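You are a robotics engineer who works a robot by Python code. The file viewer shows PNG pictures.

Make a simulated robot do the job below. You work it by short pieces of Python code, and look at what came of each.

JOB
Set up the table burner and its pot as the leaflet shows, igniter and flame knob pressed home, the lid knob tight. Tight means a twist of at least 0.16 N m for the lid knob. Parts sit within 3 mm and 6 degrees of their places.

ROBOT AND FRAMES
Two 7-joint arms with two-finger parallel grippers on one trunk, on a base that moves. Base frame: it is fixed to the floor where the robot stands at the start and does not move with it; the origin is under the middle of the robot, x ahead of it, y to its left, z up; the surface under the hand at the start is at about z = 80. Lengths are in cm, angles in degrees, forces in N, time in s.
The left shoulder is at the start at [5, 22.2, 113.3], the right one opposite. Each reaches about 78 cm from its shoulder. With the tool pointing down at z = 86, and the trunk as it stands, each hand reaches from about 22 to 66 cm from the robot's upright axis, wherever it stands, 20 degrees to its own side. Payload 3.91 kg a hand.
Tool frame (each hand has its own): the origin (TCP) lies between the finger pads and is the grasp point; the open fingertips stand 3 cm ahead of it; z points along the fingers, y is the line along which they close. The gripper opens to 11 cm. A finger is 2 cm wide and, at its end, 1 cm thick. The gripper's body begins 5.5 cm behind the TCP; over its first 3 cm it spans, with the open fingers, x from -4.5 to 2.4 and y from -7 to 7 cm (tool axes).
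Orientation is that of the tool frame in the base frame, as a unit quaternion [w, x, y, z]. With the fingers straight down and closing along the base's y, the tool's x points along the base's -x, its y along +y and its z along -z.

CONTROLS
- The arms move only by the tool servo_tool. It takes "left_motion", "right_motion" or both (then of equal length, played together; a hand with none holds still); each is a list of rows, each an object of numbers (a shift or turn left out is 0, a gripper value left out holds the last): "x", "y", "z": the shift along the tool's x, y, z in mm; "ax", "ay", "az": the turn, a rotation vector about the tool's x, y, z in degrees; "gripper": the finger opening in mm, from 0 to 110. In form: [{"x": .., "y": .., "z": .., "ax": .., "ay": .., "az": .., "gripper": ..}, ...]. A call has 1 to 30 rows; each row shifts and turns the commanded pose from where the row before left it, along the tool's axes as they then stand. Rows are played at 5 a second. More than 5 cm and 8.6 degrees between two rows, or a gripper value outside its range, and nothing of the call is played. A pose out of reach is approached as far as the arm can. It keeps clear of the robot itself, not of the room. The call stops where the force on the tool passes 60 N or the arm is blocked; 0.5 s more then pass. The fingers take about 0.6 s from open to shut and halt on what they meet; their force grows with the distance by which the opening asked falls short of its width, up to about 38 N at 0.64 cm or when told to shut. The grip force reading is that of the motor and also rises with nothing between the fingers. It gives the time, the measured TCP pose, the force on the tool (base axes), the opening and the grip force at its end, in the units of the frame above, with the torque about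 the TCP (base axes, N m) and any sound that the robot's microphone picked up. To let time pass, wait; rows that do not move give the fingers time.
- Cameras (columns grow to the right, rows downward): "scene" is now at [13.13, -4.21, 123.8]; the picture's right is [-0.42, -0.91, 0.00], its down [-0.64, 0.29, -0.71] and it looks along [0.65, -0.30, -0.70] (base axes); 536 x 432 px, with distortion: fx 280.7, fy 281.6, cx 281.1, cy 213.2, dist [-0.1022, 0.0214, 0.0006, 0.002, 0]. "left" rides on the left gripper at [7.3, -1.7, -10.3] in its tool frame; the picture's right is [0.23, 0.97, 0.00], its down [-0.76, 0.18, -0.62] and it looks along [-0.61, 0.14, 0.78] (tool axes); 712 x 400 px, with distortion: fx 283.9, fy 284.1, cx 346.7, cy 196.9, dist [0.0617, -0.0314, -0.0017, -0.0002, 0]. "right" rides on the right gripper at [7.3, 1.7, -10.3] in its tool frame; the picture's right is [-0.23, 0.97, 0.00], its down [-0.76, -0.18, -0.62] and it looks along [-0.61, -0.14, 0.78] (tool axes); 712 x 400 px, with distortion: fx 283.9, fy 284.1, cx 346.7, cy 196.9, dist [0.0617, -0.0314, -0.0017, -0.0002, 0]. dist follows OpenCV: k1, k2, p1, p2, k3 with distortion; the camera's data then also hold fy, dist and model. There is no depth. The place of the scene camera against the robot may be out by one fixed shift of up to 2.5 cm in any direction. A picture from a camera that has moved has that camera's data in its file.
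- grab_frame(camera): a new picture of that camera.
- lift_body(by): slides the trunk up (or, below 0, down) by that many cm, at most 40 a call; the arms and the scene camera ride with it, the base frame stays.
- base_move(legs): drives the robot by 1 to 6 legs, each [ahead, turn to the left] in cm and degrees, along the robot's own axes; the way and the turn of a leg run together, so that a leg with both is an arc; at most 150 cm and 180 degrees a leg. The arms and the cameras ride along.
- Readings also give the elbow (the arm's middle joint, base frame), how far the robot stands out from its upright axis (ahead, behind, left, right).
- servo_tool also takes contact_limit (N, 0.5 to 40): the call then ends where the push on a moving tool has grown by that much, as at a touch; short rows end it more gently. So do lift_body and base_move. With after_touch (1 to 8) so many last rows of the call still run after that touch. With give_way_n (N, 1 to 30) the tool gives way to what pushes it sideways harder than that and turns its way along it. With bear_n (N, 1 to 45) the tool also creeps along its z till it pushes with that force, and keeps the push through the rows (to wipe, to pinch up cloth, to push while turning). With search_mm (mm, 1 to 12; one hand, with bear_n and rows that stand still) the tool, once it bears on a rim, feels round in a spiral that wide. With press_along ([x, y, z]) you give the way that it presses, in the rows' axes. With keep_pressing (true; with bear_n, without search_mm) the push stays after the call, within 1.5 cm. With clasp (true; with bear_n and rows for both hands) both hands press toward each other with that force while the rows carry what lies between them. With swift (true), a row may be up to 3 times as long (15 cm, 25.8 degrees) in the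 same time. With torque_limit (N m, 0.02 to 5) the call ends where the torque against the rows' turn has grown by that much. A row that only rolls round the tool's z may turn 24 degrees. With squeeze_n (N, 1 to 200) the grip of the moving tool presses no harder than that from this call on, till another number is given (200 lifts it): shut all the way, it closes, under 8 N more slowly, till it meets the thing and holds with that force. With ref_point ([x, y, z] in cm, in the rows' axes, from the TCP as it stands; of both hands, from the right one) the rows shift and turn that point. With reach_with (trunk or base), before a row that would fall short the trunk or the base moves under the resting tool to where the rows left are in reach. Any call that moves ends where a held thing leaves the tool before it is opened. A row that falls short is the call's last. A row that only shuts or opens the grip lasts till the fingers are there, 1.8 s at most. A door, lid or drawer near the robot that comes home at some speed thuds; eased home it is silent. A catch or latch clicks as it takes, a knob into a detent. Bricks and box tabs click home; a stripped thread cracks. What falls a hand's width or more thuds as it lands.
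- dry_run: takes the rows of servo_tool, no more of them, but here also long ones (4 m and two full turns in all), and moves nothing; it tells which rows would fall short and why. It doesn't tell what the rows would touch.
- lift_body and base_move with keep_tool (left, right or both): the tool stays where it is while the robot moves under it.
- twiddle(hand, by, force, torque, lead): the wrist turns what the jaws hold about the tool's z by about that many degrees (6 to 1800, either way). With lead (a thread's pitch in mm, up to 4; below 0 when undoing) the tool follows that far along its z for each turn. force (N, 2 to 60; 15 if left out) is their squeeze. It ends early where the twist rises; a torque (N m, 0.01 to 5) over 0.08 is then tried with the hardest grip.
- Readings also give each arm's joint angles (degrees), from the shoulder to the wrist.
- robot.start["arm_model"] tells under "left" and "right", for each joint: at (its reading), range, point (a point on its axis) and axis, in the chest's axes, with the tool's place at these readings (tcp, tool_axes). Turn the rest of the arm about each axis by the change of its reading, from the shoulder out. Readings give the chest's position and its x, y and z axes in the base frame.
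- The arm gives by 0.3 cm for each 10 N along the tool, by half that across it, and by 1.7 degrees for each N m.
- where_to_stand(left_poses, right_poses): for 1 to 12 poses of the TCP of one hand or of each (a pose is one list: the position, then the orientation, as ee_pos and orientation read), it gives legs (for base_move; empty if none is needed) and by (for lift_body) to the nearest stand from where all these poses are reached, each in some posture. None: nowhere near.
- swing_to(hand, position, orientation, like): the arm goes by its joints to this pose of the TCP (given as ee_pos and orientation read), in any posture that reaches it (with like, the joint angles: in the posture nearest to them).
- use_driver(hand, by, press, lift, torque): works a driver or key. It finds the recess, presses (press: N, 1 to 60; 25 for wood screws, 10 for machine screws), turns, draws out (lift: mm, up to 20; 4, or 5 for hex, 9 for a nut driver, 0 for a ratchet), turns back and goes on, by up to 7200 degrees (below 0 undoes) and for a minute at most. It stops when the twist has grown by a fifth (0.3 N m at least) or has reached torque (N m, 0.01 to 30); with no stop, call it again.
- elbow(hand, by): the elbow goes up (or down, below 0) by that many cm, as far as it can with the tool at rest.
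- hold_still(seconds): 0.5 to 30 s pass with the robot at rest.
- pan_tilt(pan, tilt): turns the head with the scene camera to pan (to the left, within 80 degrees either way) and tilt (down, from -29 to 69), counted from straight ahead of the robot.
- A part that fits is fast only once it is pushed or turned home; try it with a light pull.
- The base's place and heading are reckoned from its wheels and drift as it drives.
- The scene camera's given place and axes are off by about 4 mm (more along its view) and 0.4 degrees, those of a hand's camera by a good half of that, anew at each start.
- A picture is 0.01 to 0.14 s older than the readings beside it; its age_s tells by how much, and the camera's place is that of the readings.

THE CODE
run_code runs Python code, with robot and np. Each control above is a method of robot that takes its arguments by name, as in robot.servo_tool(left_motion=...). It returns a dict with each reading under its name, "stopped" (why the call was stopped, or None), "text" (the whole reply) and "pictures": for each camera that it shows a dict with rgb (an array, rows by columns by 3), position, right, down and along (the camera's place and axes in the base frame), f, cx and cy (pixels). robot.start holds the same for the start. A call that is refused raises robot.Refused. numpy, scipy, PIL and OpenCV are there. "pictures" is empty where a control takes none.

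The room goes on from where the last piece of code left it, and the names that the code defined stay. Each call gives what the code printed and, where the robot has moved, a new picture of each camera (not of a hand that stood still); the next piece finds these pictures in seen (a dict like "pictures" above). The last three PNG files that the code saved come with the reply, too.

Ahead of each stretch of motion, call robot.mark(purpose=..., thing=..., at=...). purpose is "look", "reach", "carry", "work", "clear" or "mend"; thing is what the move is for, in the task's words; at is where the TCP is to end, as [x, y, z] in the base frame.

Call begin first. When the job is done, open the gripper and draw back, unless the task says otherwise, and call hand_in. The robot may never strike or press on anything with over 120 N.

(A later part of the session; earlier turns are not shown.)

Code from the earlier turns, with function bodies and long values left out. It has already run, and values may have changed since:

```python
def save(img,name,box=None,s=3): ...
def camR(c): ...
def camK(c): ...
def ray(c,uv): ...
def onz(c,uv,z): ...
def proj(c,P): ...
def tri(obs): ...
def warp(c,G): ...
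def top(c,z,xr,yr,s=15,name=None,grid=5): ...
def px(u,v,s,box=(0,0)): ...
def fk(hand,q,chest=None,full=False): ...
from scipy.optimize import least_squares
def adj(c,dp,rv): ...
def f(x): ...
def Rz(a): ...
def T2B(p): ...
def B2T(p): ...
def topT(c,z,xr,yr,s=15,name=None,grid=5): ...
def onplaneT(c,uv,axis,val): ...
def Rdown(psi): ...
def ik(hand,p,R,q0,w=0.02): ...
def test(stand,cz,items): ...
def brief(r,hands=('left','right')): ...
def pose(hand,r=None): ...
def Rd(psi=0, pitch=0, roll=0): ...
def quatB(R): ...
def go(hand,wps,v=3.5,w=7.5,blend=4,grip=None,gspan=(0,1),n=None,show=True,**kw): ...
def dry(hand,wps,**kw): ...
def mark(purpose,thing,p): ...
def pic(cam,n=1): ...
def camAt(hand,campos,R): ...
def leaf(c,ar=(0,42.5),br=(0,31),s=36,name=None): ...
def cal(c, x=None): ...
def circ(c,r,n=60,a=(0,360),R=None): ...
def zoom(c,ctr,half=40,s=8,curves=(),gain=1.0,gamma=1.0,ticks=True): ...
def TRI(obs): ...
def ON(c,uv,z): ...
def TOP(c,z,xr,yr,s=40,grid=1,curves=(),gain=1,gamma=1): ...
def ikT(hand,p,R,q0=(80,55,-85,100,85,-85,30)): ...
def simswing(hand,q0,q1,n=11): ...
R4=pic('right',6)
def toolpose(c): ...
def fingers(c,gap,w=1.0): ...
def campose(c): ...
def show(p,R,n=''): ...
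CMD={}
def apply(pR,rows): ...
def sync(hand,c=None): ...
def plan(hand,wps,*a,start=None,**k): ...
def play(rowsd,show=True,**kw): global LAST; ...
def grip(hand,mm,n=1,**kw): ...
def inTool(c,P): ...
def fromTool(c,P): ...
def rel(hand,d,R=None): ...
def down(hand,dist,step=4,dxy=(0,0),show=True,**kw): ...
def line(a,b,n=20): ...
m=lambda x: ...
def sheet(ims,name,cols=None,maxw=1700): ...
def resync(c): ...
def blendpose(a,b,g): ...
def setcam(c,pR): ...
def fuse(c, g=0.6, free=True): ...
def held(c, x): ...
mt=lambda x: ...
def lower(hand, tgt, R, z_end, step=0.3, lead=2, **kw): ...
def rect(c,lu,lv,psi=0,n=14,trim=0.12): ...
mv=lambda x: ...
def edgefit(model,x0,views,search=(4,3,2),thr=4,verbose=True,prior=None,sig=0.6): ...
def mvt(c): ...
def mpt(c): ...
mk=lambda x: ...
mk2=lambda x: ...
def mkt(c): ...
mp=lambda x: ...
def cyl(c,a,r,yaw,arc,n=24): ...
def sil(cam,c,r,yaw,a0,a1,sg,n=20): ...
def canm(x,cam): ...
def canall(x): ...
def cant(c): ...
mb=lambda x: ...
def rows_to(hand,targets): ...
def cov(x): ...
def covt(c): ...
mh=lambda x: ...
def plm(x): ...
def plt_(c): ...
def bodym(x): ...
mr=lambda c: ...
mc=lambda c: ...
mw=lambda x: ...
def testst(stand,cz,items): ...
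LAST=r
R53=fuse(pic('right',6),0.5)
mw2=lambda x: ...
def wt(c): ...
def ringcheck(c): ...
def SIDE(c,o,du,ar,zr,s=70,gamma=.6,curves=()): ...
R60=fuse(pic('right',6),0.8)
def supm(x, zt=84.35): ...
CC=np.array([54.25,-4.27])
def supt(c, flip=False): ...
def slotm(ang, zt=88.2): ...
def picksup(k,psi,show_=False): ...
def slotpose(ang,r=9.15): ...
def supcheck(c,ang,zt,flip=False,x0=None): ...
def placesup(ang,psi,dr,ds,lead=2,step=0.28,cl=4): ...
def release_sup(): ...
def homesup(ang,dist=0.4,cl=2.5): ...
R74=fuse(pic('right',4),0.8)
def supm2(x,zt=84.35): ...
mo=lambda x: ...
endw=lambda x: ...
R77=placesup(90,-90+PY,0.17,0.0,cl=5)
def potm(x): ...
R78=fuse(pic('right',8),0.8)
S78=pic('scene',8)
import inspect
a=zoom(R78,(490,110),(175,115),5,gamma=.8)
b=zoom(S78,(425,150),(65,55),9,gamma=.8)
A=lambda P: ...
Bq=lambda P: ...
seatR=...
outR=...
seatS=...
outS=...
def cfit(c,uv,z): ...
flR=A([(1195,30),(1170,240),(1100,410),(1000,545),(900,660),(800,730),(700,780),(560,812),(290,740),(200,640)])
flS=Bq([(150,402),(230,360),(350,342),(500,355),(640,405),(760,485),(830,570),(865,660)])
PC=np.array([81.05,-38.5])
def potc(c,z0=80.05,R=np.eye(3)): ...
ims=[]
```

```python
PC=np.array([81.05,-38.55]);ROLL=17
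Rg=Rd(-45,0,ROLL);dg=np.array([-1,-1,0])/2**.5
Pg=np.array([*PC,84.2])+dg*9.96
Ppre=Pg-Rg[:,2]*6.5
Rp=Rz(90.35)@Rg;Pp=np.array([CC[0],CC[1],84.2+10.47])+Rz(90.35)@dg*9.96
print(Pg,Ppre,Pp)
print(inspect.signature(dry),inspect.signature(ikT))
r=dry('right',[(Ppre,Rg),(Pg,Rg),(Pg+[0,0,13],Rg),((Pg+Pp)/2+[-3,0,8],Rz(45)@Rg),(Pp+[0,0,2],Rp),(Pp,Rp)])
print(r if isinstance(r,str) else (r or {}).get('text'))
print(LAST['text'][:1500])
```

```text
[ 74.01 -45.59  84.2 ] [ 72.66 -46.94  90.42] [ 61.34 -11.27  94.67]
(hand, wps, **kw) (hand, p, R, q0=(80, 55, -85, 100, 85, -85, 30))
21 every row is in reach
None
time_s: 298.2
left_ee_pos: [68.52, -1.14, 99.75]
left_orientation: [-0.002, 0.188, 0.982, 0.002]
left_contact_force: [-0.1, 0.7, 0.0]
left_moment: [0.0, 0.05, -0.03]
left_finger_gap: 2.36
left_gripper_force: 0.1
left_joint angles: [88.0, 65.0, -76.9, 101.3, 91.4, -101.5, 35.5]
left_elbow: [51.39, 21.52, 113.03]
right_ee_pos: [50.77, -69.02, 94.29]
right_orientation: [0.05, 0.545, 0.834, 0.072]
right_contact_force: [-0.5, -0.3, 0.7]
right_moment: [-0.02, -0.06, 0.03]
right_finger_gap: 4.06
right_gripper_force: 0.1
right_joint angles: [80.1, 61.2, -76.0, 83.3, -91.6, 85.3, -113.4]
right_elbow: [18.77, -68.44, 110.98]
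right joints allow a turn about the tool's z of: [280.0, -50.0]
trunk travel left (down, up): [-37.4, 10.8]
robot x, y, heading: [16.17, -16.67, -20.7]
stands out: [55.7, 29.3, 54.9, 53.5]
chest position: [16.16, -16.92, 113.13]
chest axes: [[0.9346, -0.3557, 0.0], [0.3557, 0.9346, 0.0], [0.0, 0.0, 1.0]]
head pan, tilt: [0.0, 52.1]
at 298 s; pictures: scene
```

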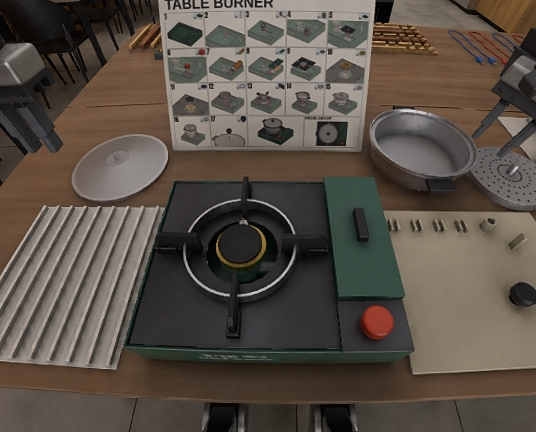

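```python
S79=pic('scene',12)
a=zoom(S79,(275,112),(95,40),9,gamma=.6)
best=[]
for k,c in list(globals().items()):
    if k[0] in 'RL' and k[1:].isdigit() and isinstance(c,dict) and 'rgb' in c:
        try:
            P=np.array([84.5,-21.,83.]);uv=proj(cal(c),P);d=np.linalg.norm(cal(c)['position']-P)
            if np.isfinite(uv).all() and 20<uv[0]<690 and 10<uv[1]<230: best.append((round(d,1),k,np.round(uv)))
        except Exception as e: pass
print(sorted(best,key=lambda t:t[0])[:8])
sheet([a],'a.png')
ims=[zoom(globals()[k],uv,(70,50),6,gamma=.7) for d,k,uv in sorted(best,key=lambda t:t[0])[:4]]
if ims: sheet(ims,'b.png',2)
```

```text
[(np.float64(46.0), 'R4', array([603., 218.]))]
at 298 s; pictures: a.png, b.png
```

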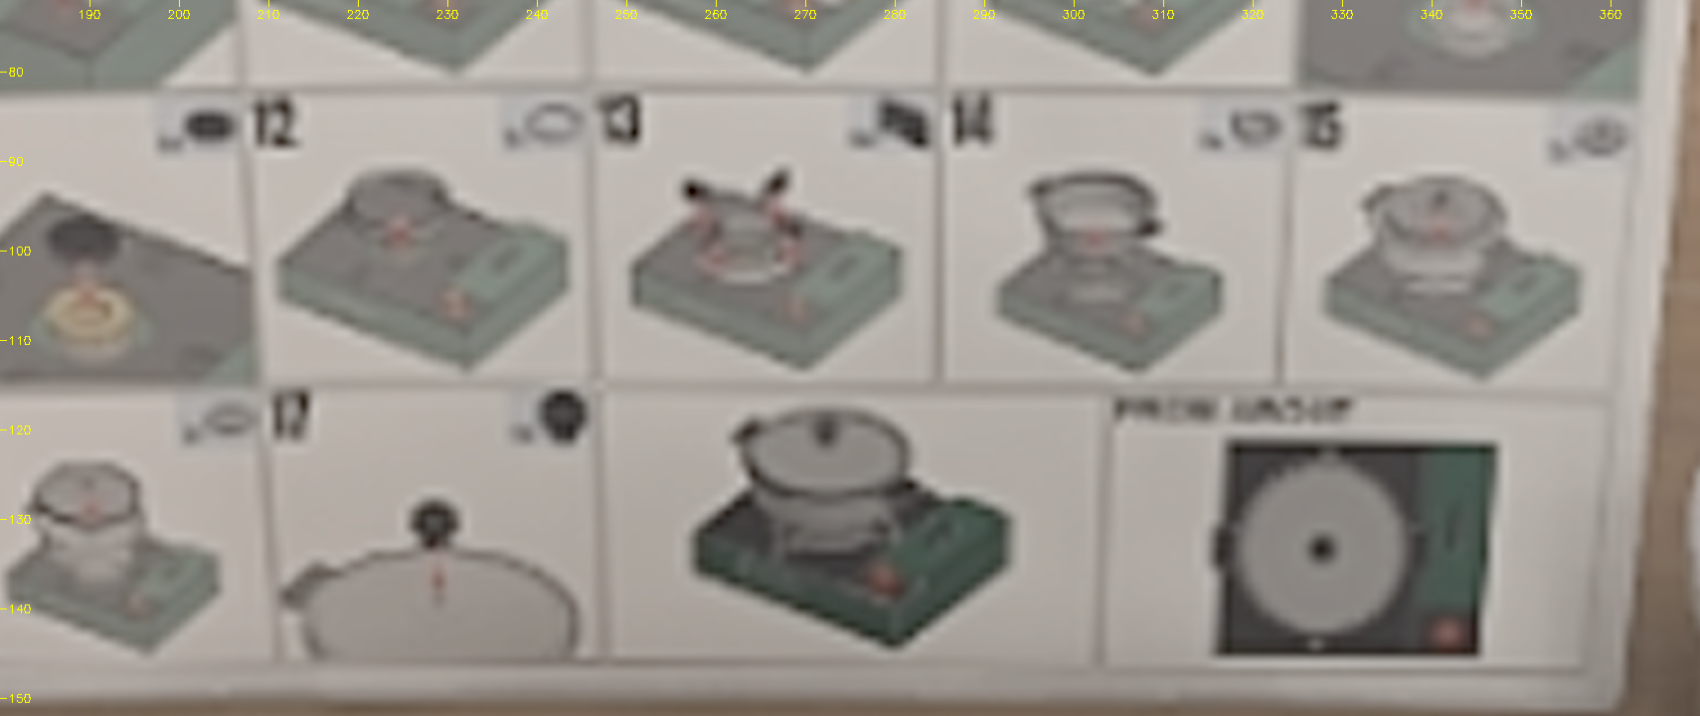

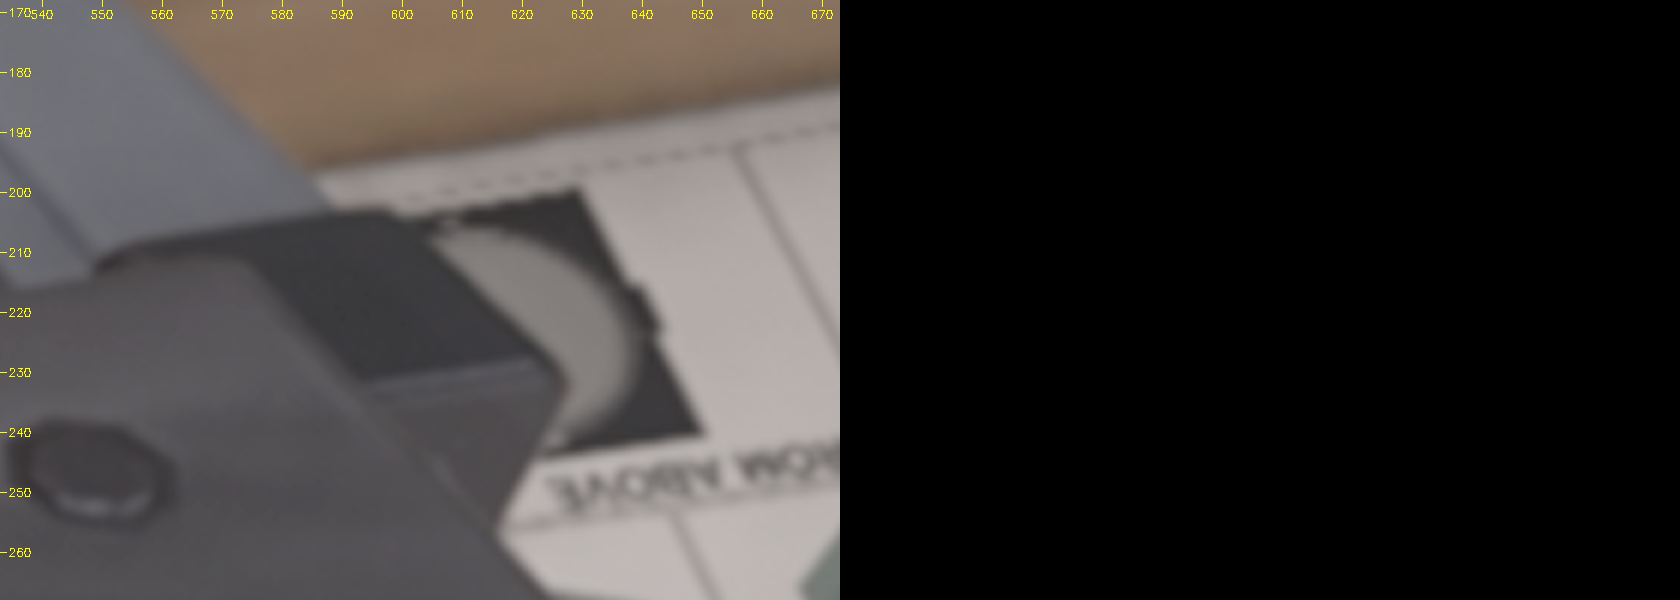

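```python
mark('reach','pot',Pg)
r=go('right',[(Ppre,Rg),(Pg,Rg)],v=1.6,w=4,blend=2,grip=30,gspan=(0,0.4),contact_limit=6)
R80=pic('right',4);S80=pic('scene',4)
def potc(c,z0=80.05,R=np.eye(3),yaw=0):
    o=np.array([c[0],c[1],z0]);f=lambda r,h:circ(o+R@[0,0,h],r,90,R=R)
    return [f(10.85,6.0),f(9.65,5.25),f(9.3,0.35)]
sheet([zoom(R80,(356,200),(356,200),2.3,potc(PC),gamma=.8)],'a.png')
sheet([zoom(S80,(440,150),(80,60),8,potc(PC),gamma=.8)],'b.png')
```

```text
t=302.7 stopped=None
 right T=[ 73.65 -45.69  84.26] psi=-44.9 z=[0.202, 0.204, -0.958] F=[ 0.4  -0.49  0.7 ] M=[-0.01  0.02  0.01] gap=2.94 gf=0.0 q=[68, 60, -79, 78, -91, 66, -119]
  | right joints allow a turn about the tool's z of: [290.0, -50.0]
  cmd-meas [ 0.36  0.1  -0.06] [ 0.17 -0.23 -0.15]
at 303 s; pictures: scene, right, a.png, b.png
```

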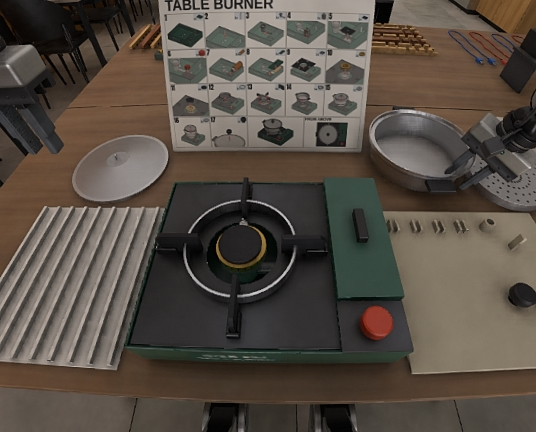

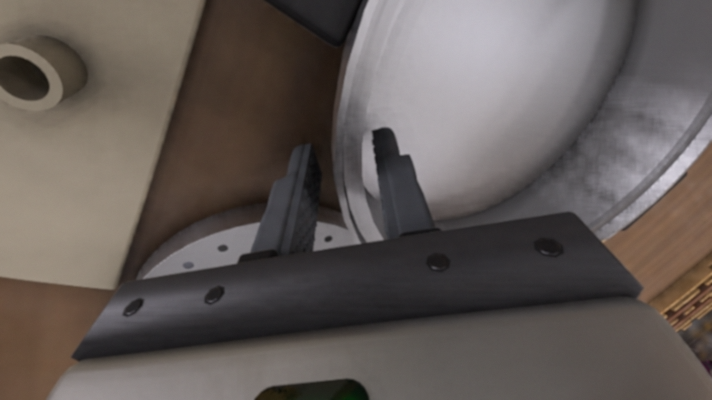

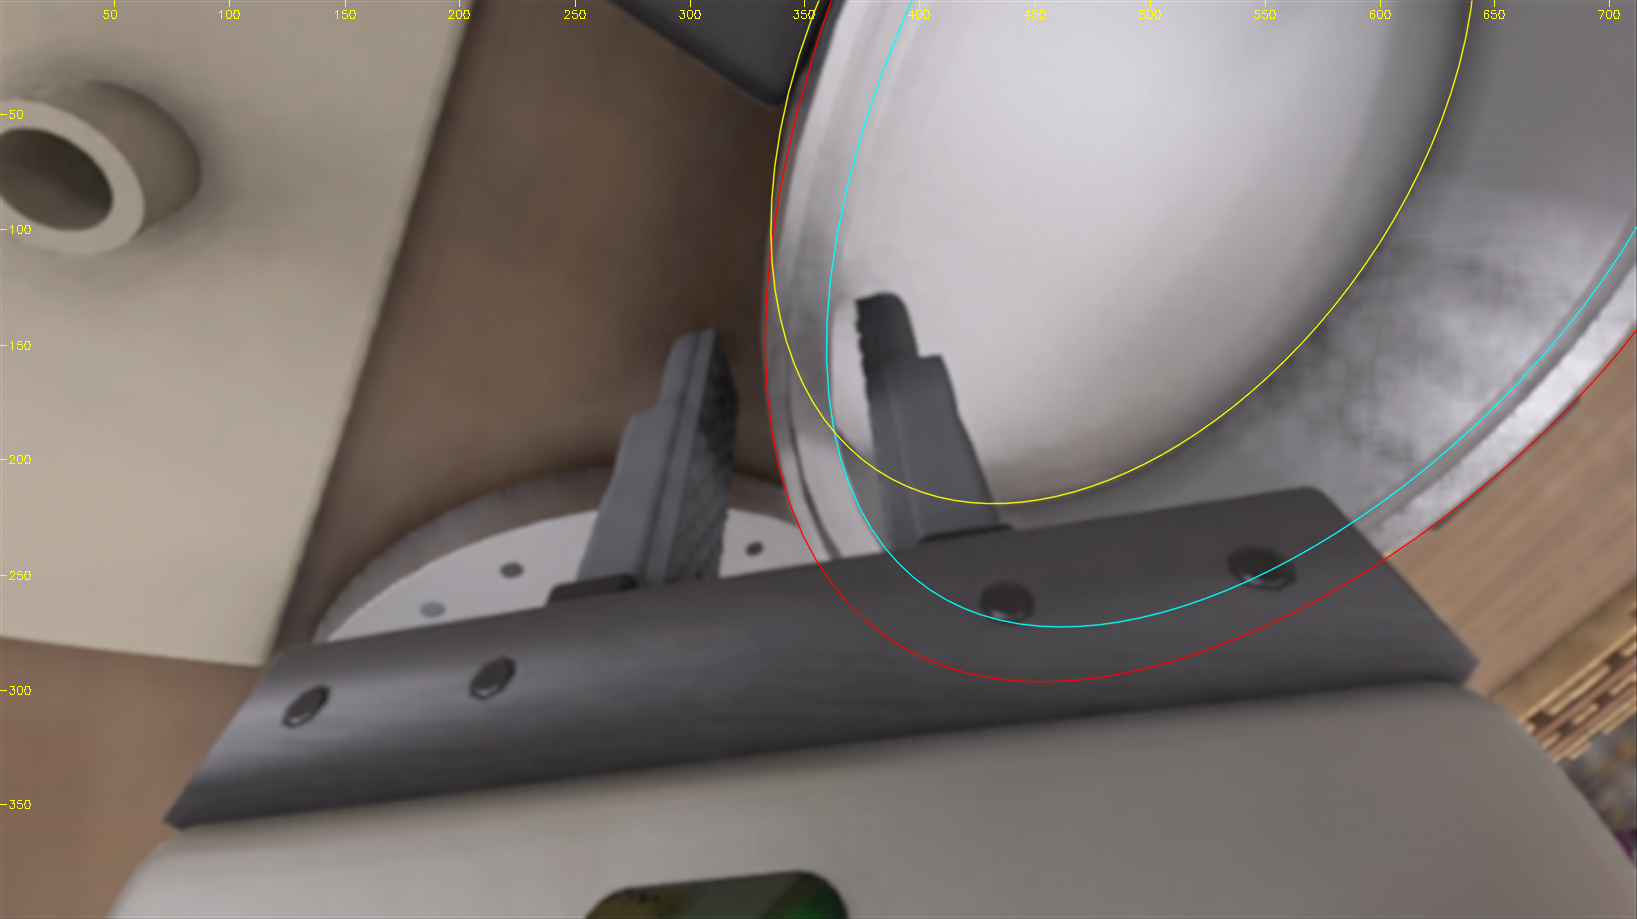

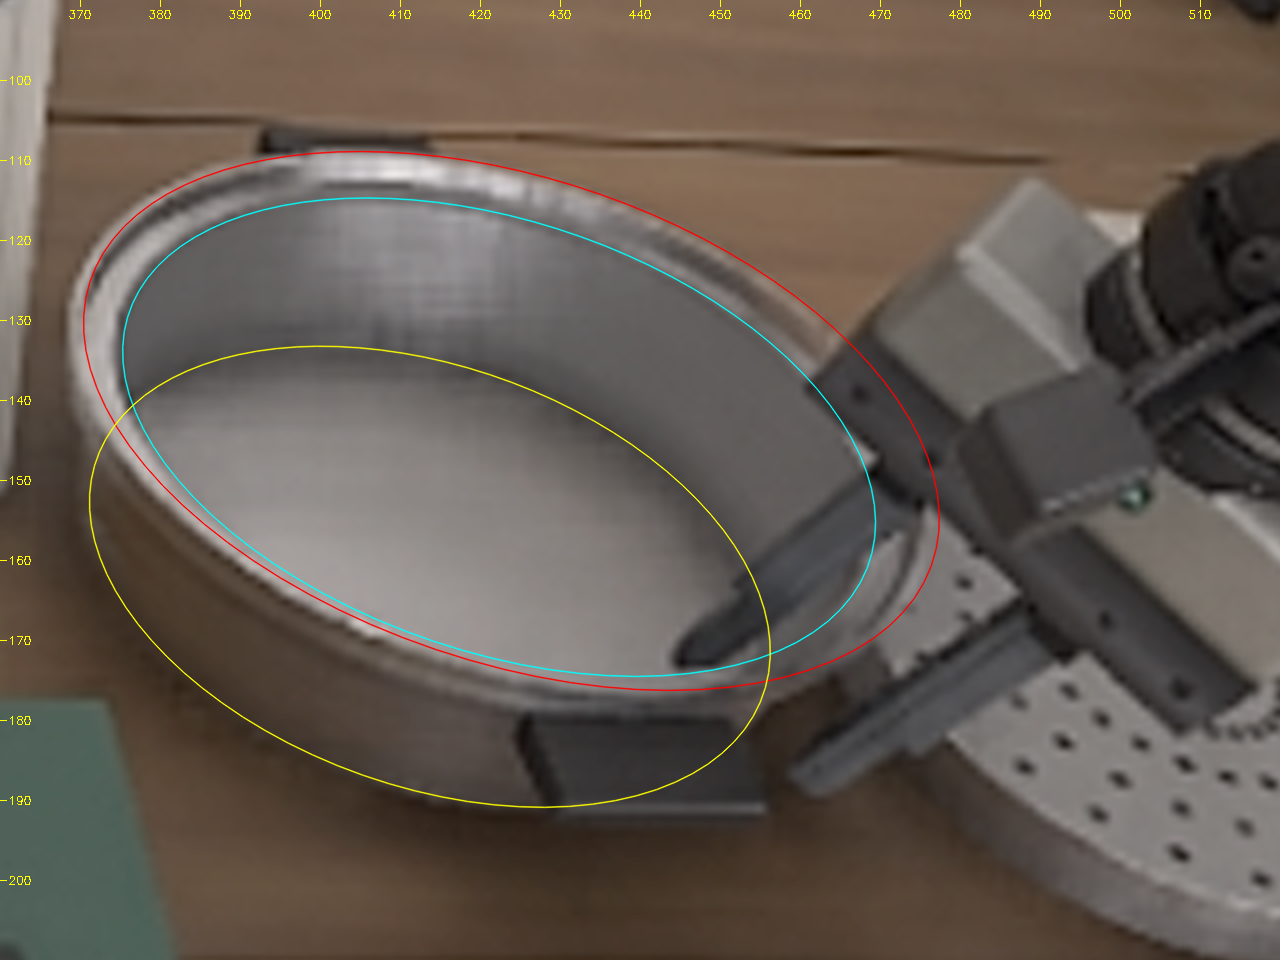

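```python
show(*campose(R80),'cam');show(*R80['pose'],'read');show(*CMD['right'],'cmd')
for nm,(rr,zz) in dict(seat=(9.65,85.3),band=(10.85,85.05),wall=(9.57,81.2)).items():
    print(nm,inTool(R80,np.array([*PC,zz])+dg*rr))
print('centre',inTool(R80,[*PC,84.2]))
```

```text
cam [73.935, -45.817, 84.158] psi -44.82 z [0.2047, 0.2062, -0.9569]
read [73.647, -45.689, 84.26] psi -44.85 z [0.2023, 0.2044, -0.9577]
cmd [74.007, -45.593, 84.2] psi -45.00 z [0.2067, 0.2067, -0.9563]
seat [ 0.11  0.83 -0.94]
band [ 0.11 -0.39 -1.05]
wall [ 0.11 -0.28  3.  ]
centre [0.08 9.74 2.91]
at 303 s; pictures: none, as the robot has not moved
```

```python
r=play({'right':[{'y':1.8,'gripper':18},{'gripper':0},{'x':0}]},squeeze_n=200)
R81=pic('right',4);S81=pic('scene',4)
print(r['text'][-400:])
sheet([zoom(R81,(356,200),(356,200),2.3,potc(PC),gamma=.8)],'a.png')
sheet([zoom(S81,(440,150),(80,60),8,potc(PC),gamma=.8)],'b.png')
```

```text
t=303.6 stopped=None
 right T=[ 73.99 -45.51  84.31] psi=-44.9 z=[0.207, 0.209, -0.956] F=[-0.04  0.09 -0.6 ] M=[ 0.13 -0.1   0.01] gap=1.03 gf=38.2 q=[68, 60, -79, 78, -91, 65, -119]
  | right joints allow a turn about the tool's z of: [290.0, -50.0]
  cmd-meas [ 0.14  0.04 -0.06] [-0.12  0.06 -0.15]
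, 77.6, -90.7, 65.3, -119.3]
right_elbow: [18.85, -68.06, 107.25]
right joints allow a turn about the tool's z of: [290.0, -50.0]
trunk travel left (down, up): [-37.4, 10.8]
robot x, y, heading: [16.18, -16.67, -20.7]
stands out: [56.7, 29.3, 54.9, 53.0]
chest position: [16.19, -16.91, 113.26]
chest axes: [[0.9346, -0.3556, 0.0], [0.3556, 0.9346, 0.0], [0.0, 0.0, 1.0]]
head pan, tilt: [-0.1, 52.1]
at 304 s; pictures: scene, right, a.png, b.png
```

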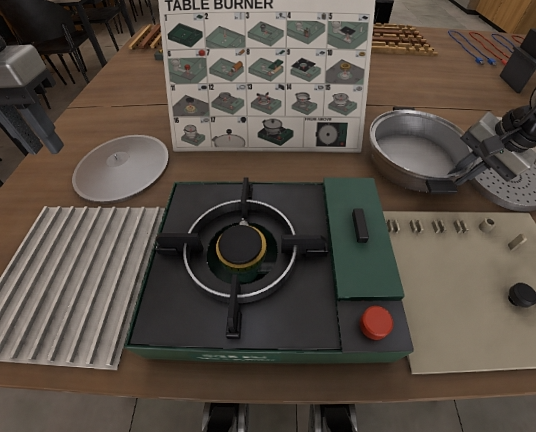

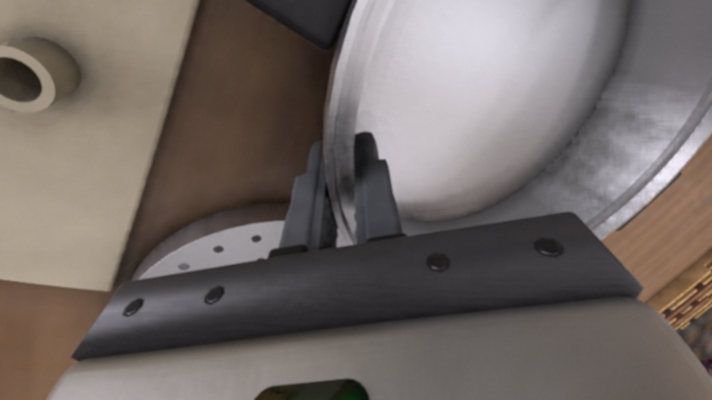

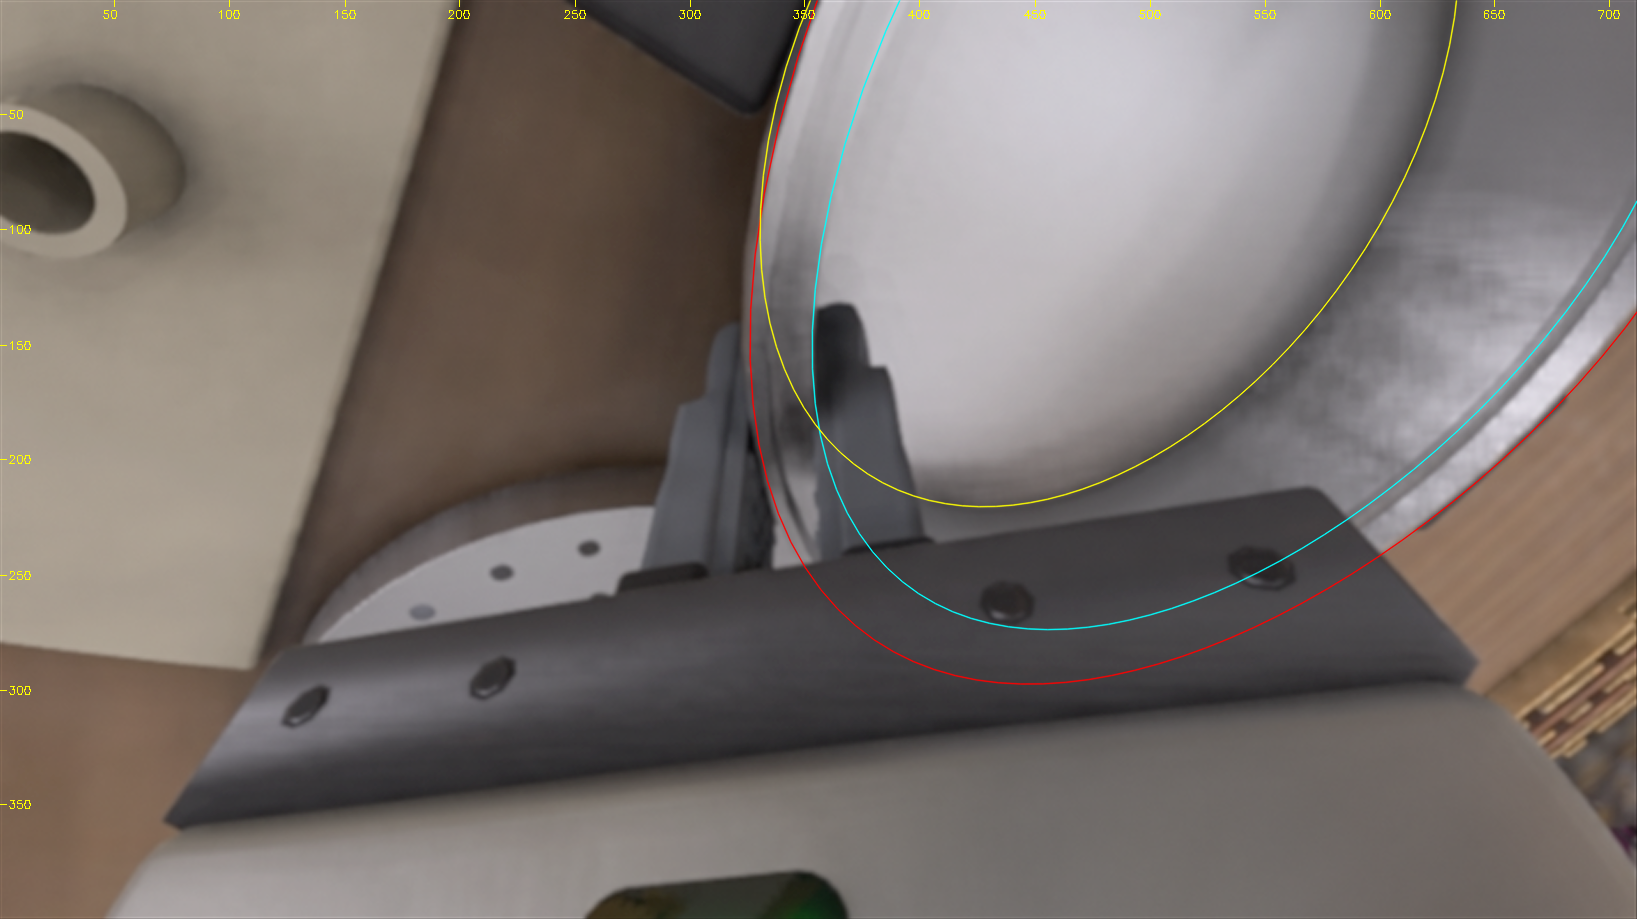

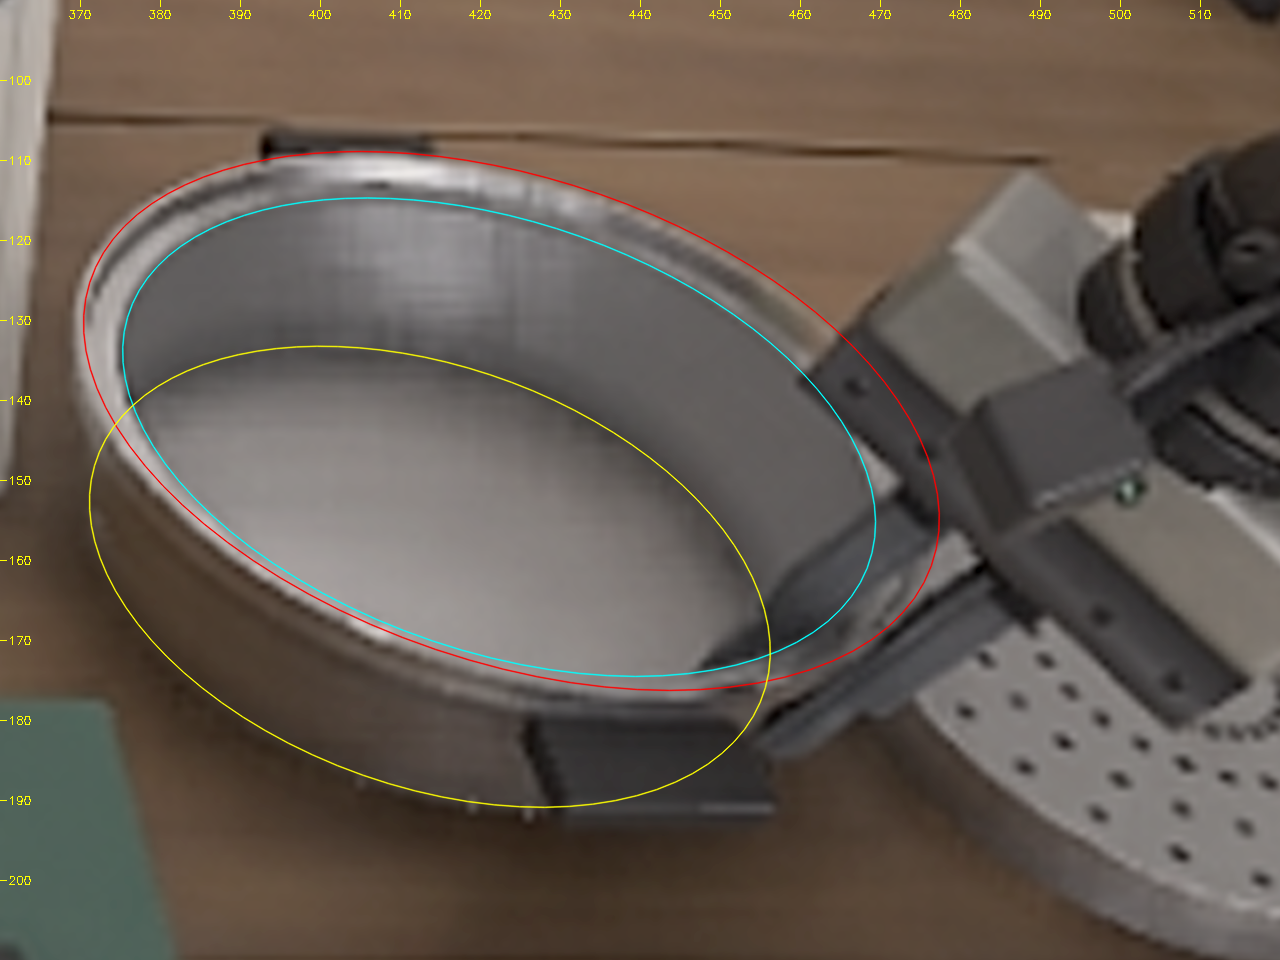

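```python
mark('carry','pot',Pp)
p0,R0_=CMD['right']
r=go('right',[(p0+[-0.6,-0.2,4.0],None)],v=0.8)
R82=pic('right',4);S82=pic('scene',4)
d=pose('right')[0]-R81['pose'][0];print(d)
cv=potc(PC+d[:2],80.05+d[2])
sheet([zoom(R82,(356,200),(356,200),2.3,cv,gamma=.8)],'a.png')
sheet([zoom(S82,(440,135),(80,60),8,cv,gamma=.8)],'b.png')
```

```text
t=306.1 stopped=None
 right T=[ 73.25 -45.57  88.33] psi=-45.1 z=[0.203, 0.204, -0.958] F=[-0.61  0.19 -5.8 ] M=[-0.4   0.45  0.  ] gap=1.03 gf=38.0 q=[72, 62, -77, 82, -90, 71, -117]
  | right joints allow a turn about the tool's z of: [290.0, -50.0]
  cmd-meas [ 0.28 -0.1  -0.08] [ 0.15 -0.26  0.1 ]
[-0.74 -0.05  4.02]
at 306 s; pictures: scene, right, a.png, b.png
```

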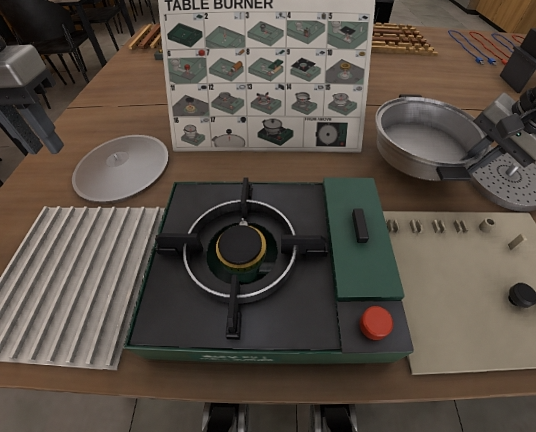

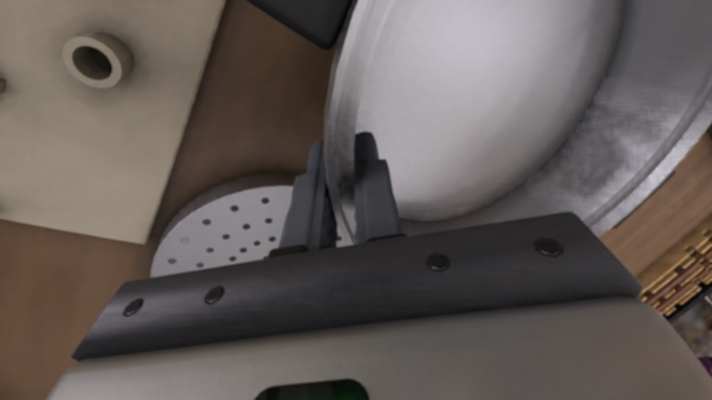

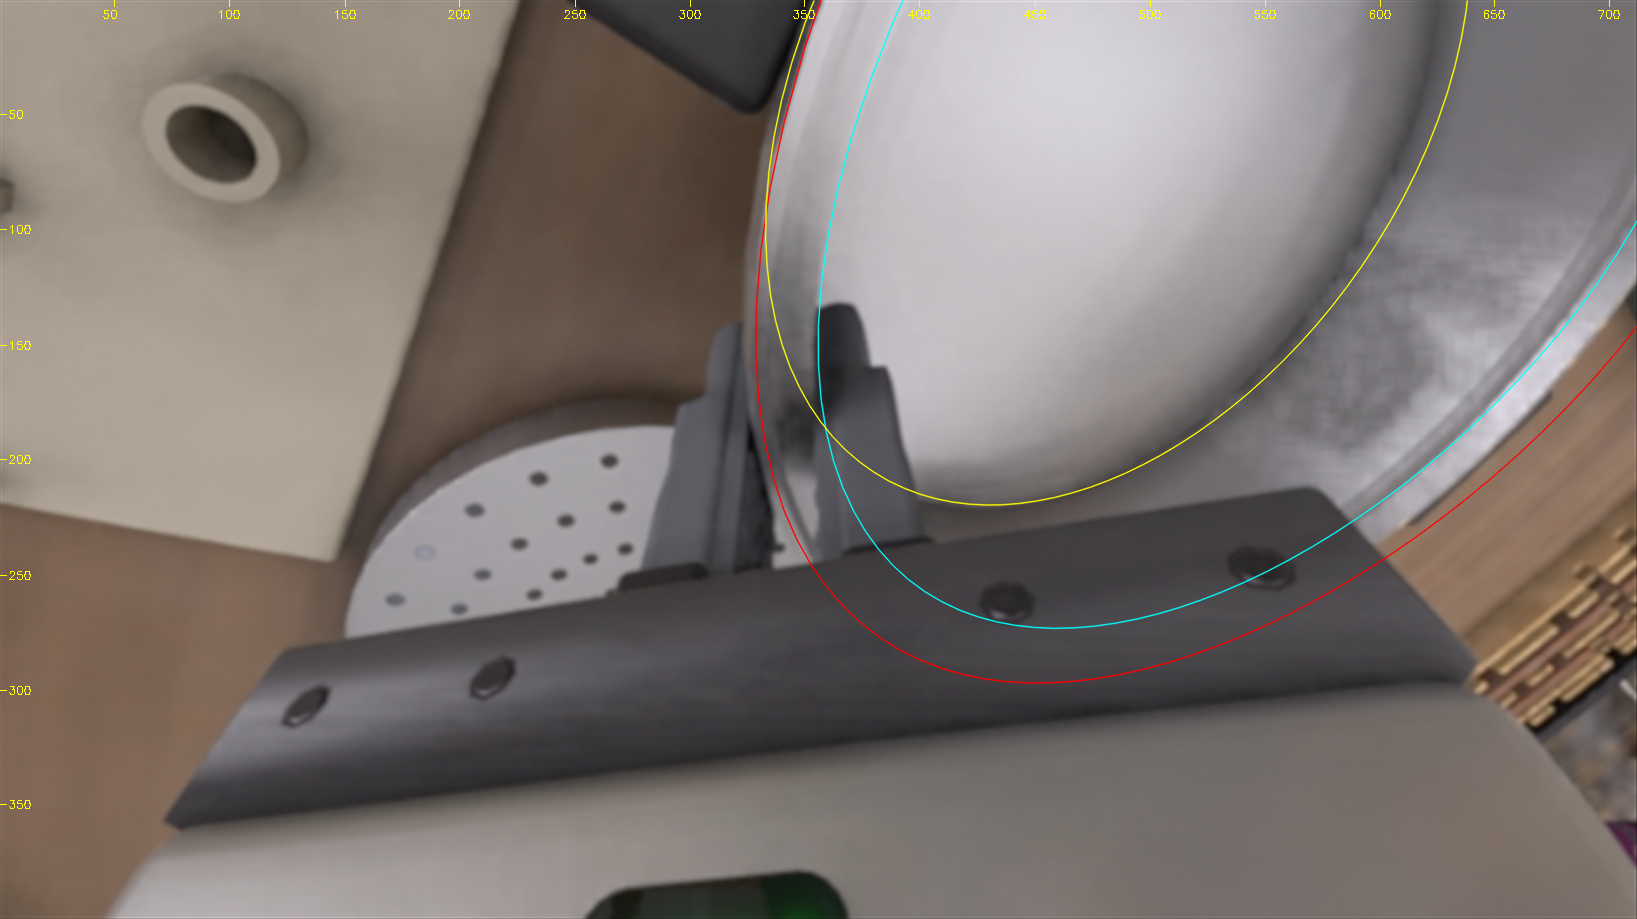

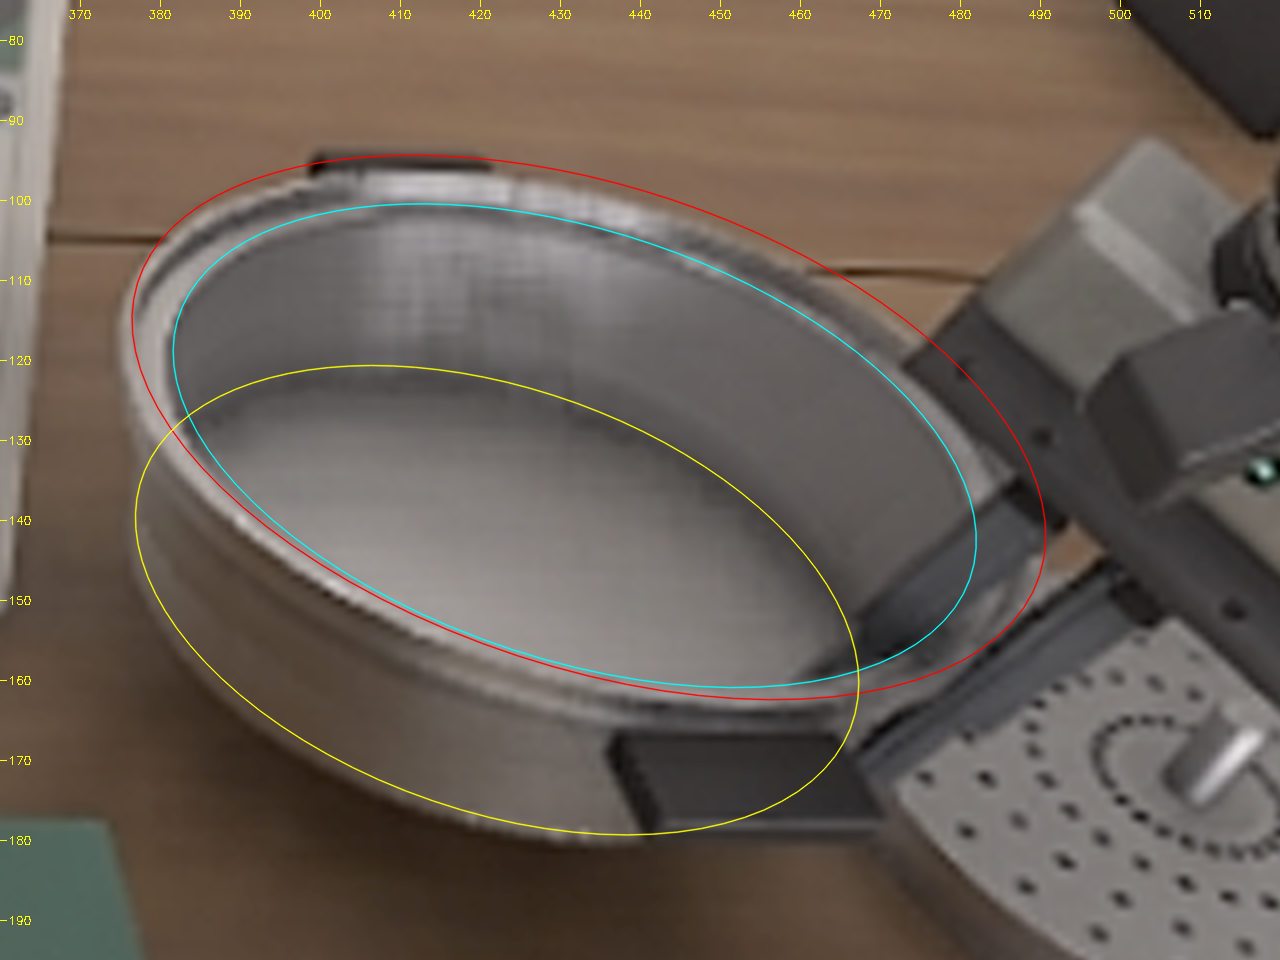

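```python
def tcp_for(c,yaw,extra=1.5):
    R=Rz(yaw)@Rd(-45,0,ROLL+extra)
    return np.array(c,float)+Rz(yaw)@(dg*9.78)+[0,0,4.2],R
w=[tcp_for((76,-37,90),6,0.7),tcp_for((68,-28,93.5),33),tcp_for((59,-13,93.5),70),tcp_for((CC[0],CC[1],91.7),90.35)]
dry('right',w)
r=go('right',w,v=2.4,w=5,blend=6)
R83=pic('right',4);S83=pic('scene',8);L83=pic('left',4)
cv=potc(CC,91.7)
sheet([zoom(R83,(356,200),(356,200),2.3,cv,gamma=.8)],'a.png')
sheet([zoom(S83,(240,215),(140,140),5,cv,gamma=.8)],'b.png')
sheet([zoom(L83,(356,200),(356,200),2.3,cv,gamma=.8)],'c.png')
```

```text
16 every row is in reach
t=311.8 stopped=None
 right T=[ 61.06 -11.13  95.96] psi=45.1 z=[-0.225, 0.221, -0.949] F=[-0.02 -0.22 -7.  ] M=[-0.47 -0.45  0.01] gap=1.03 gf=37.6 q=[82, 23, -79, 96, -80, 90, -152]
  | right joints allow a turn about the tool's z of: [360.0, -20.0]
  cmd-meas [ 0.15 -0.01 -0.06] [ 0.18 -0.01  0.29]
at 312 s; pictures: scene, right, a.png, b.png, c.png
```

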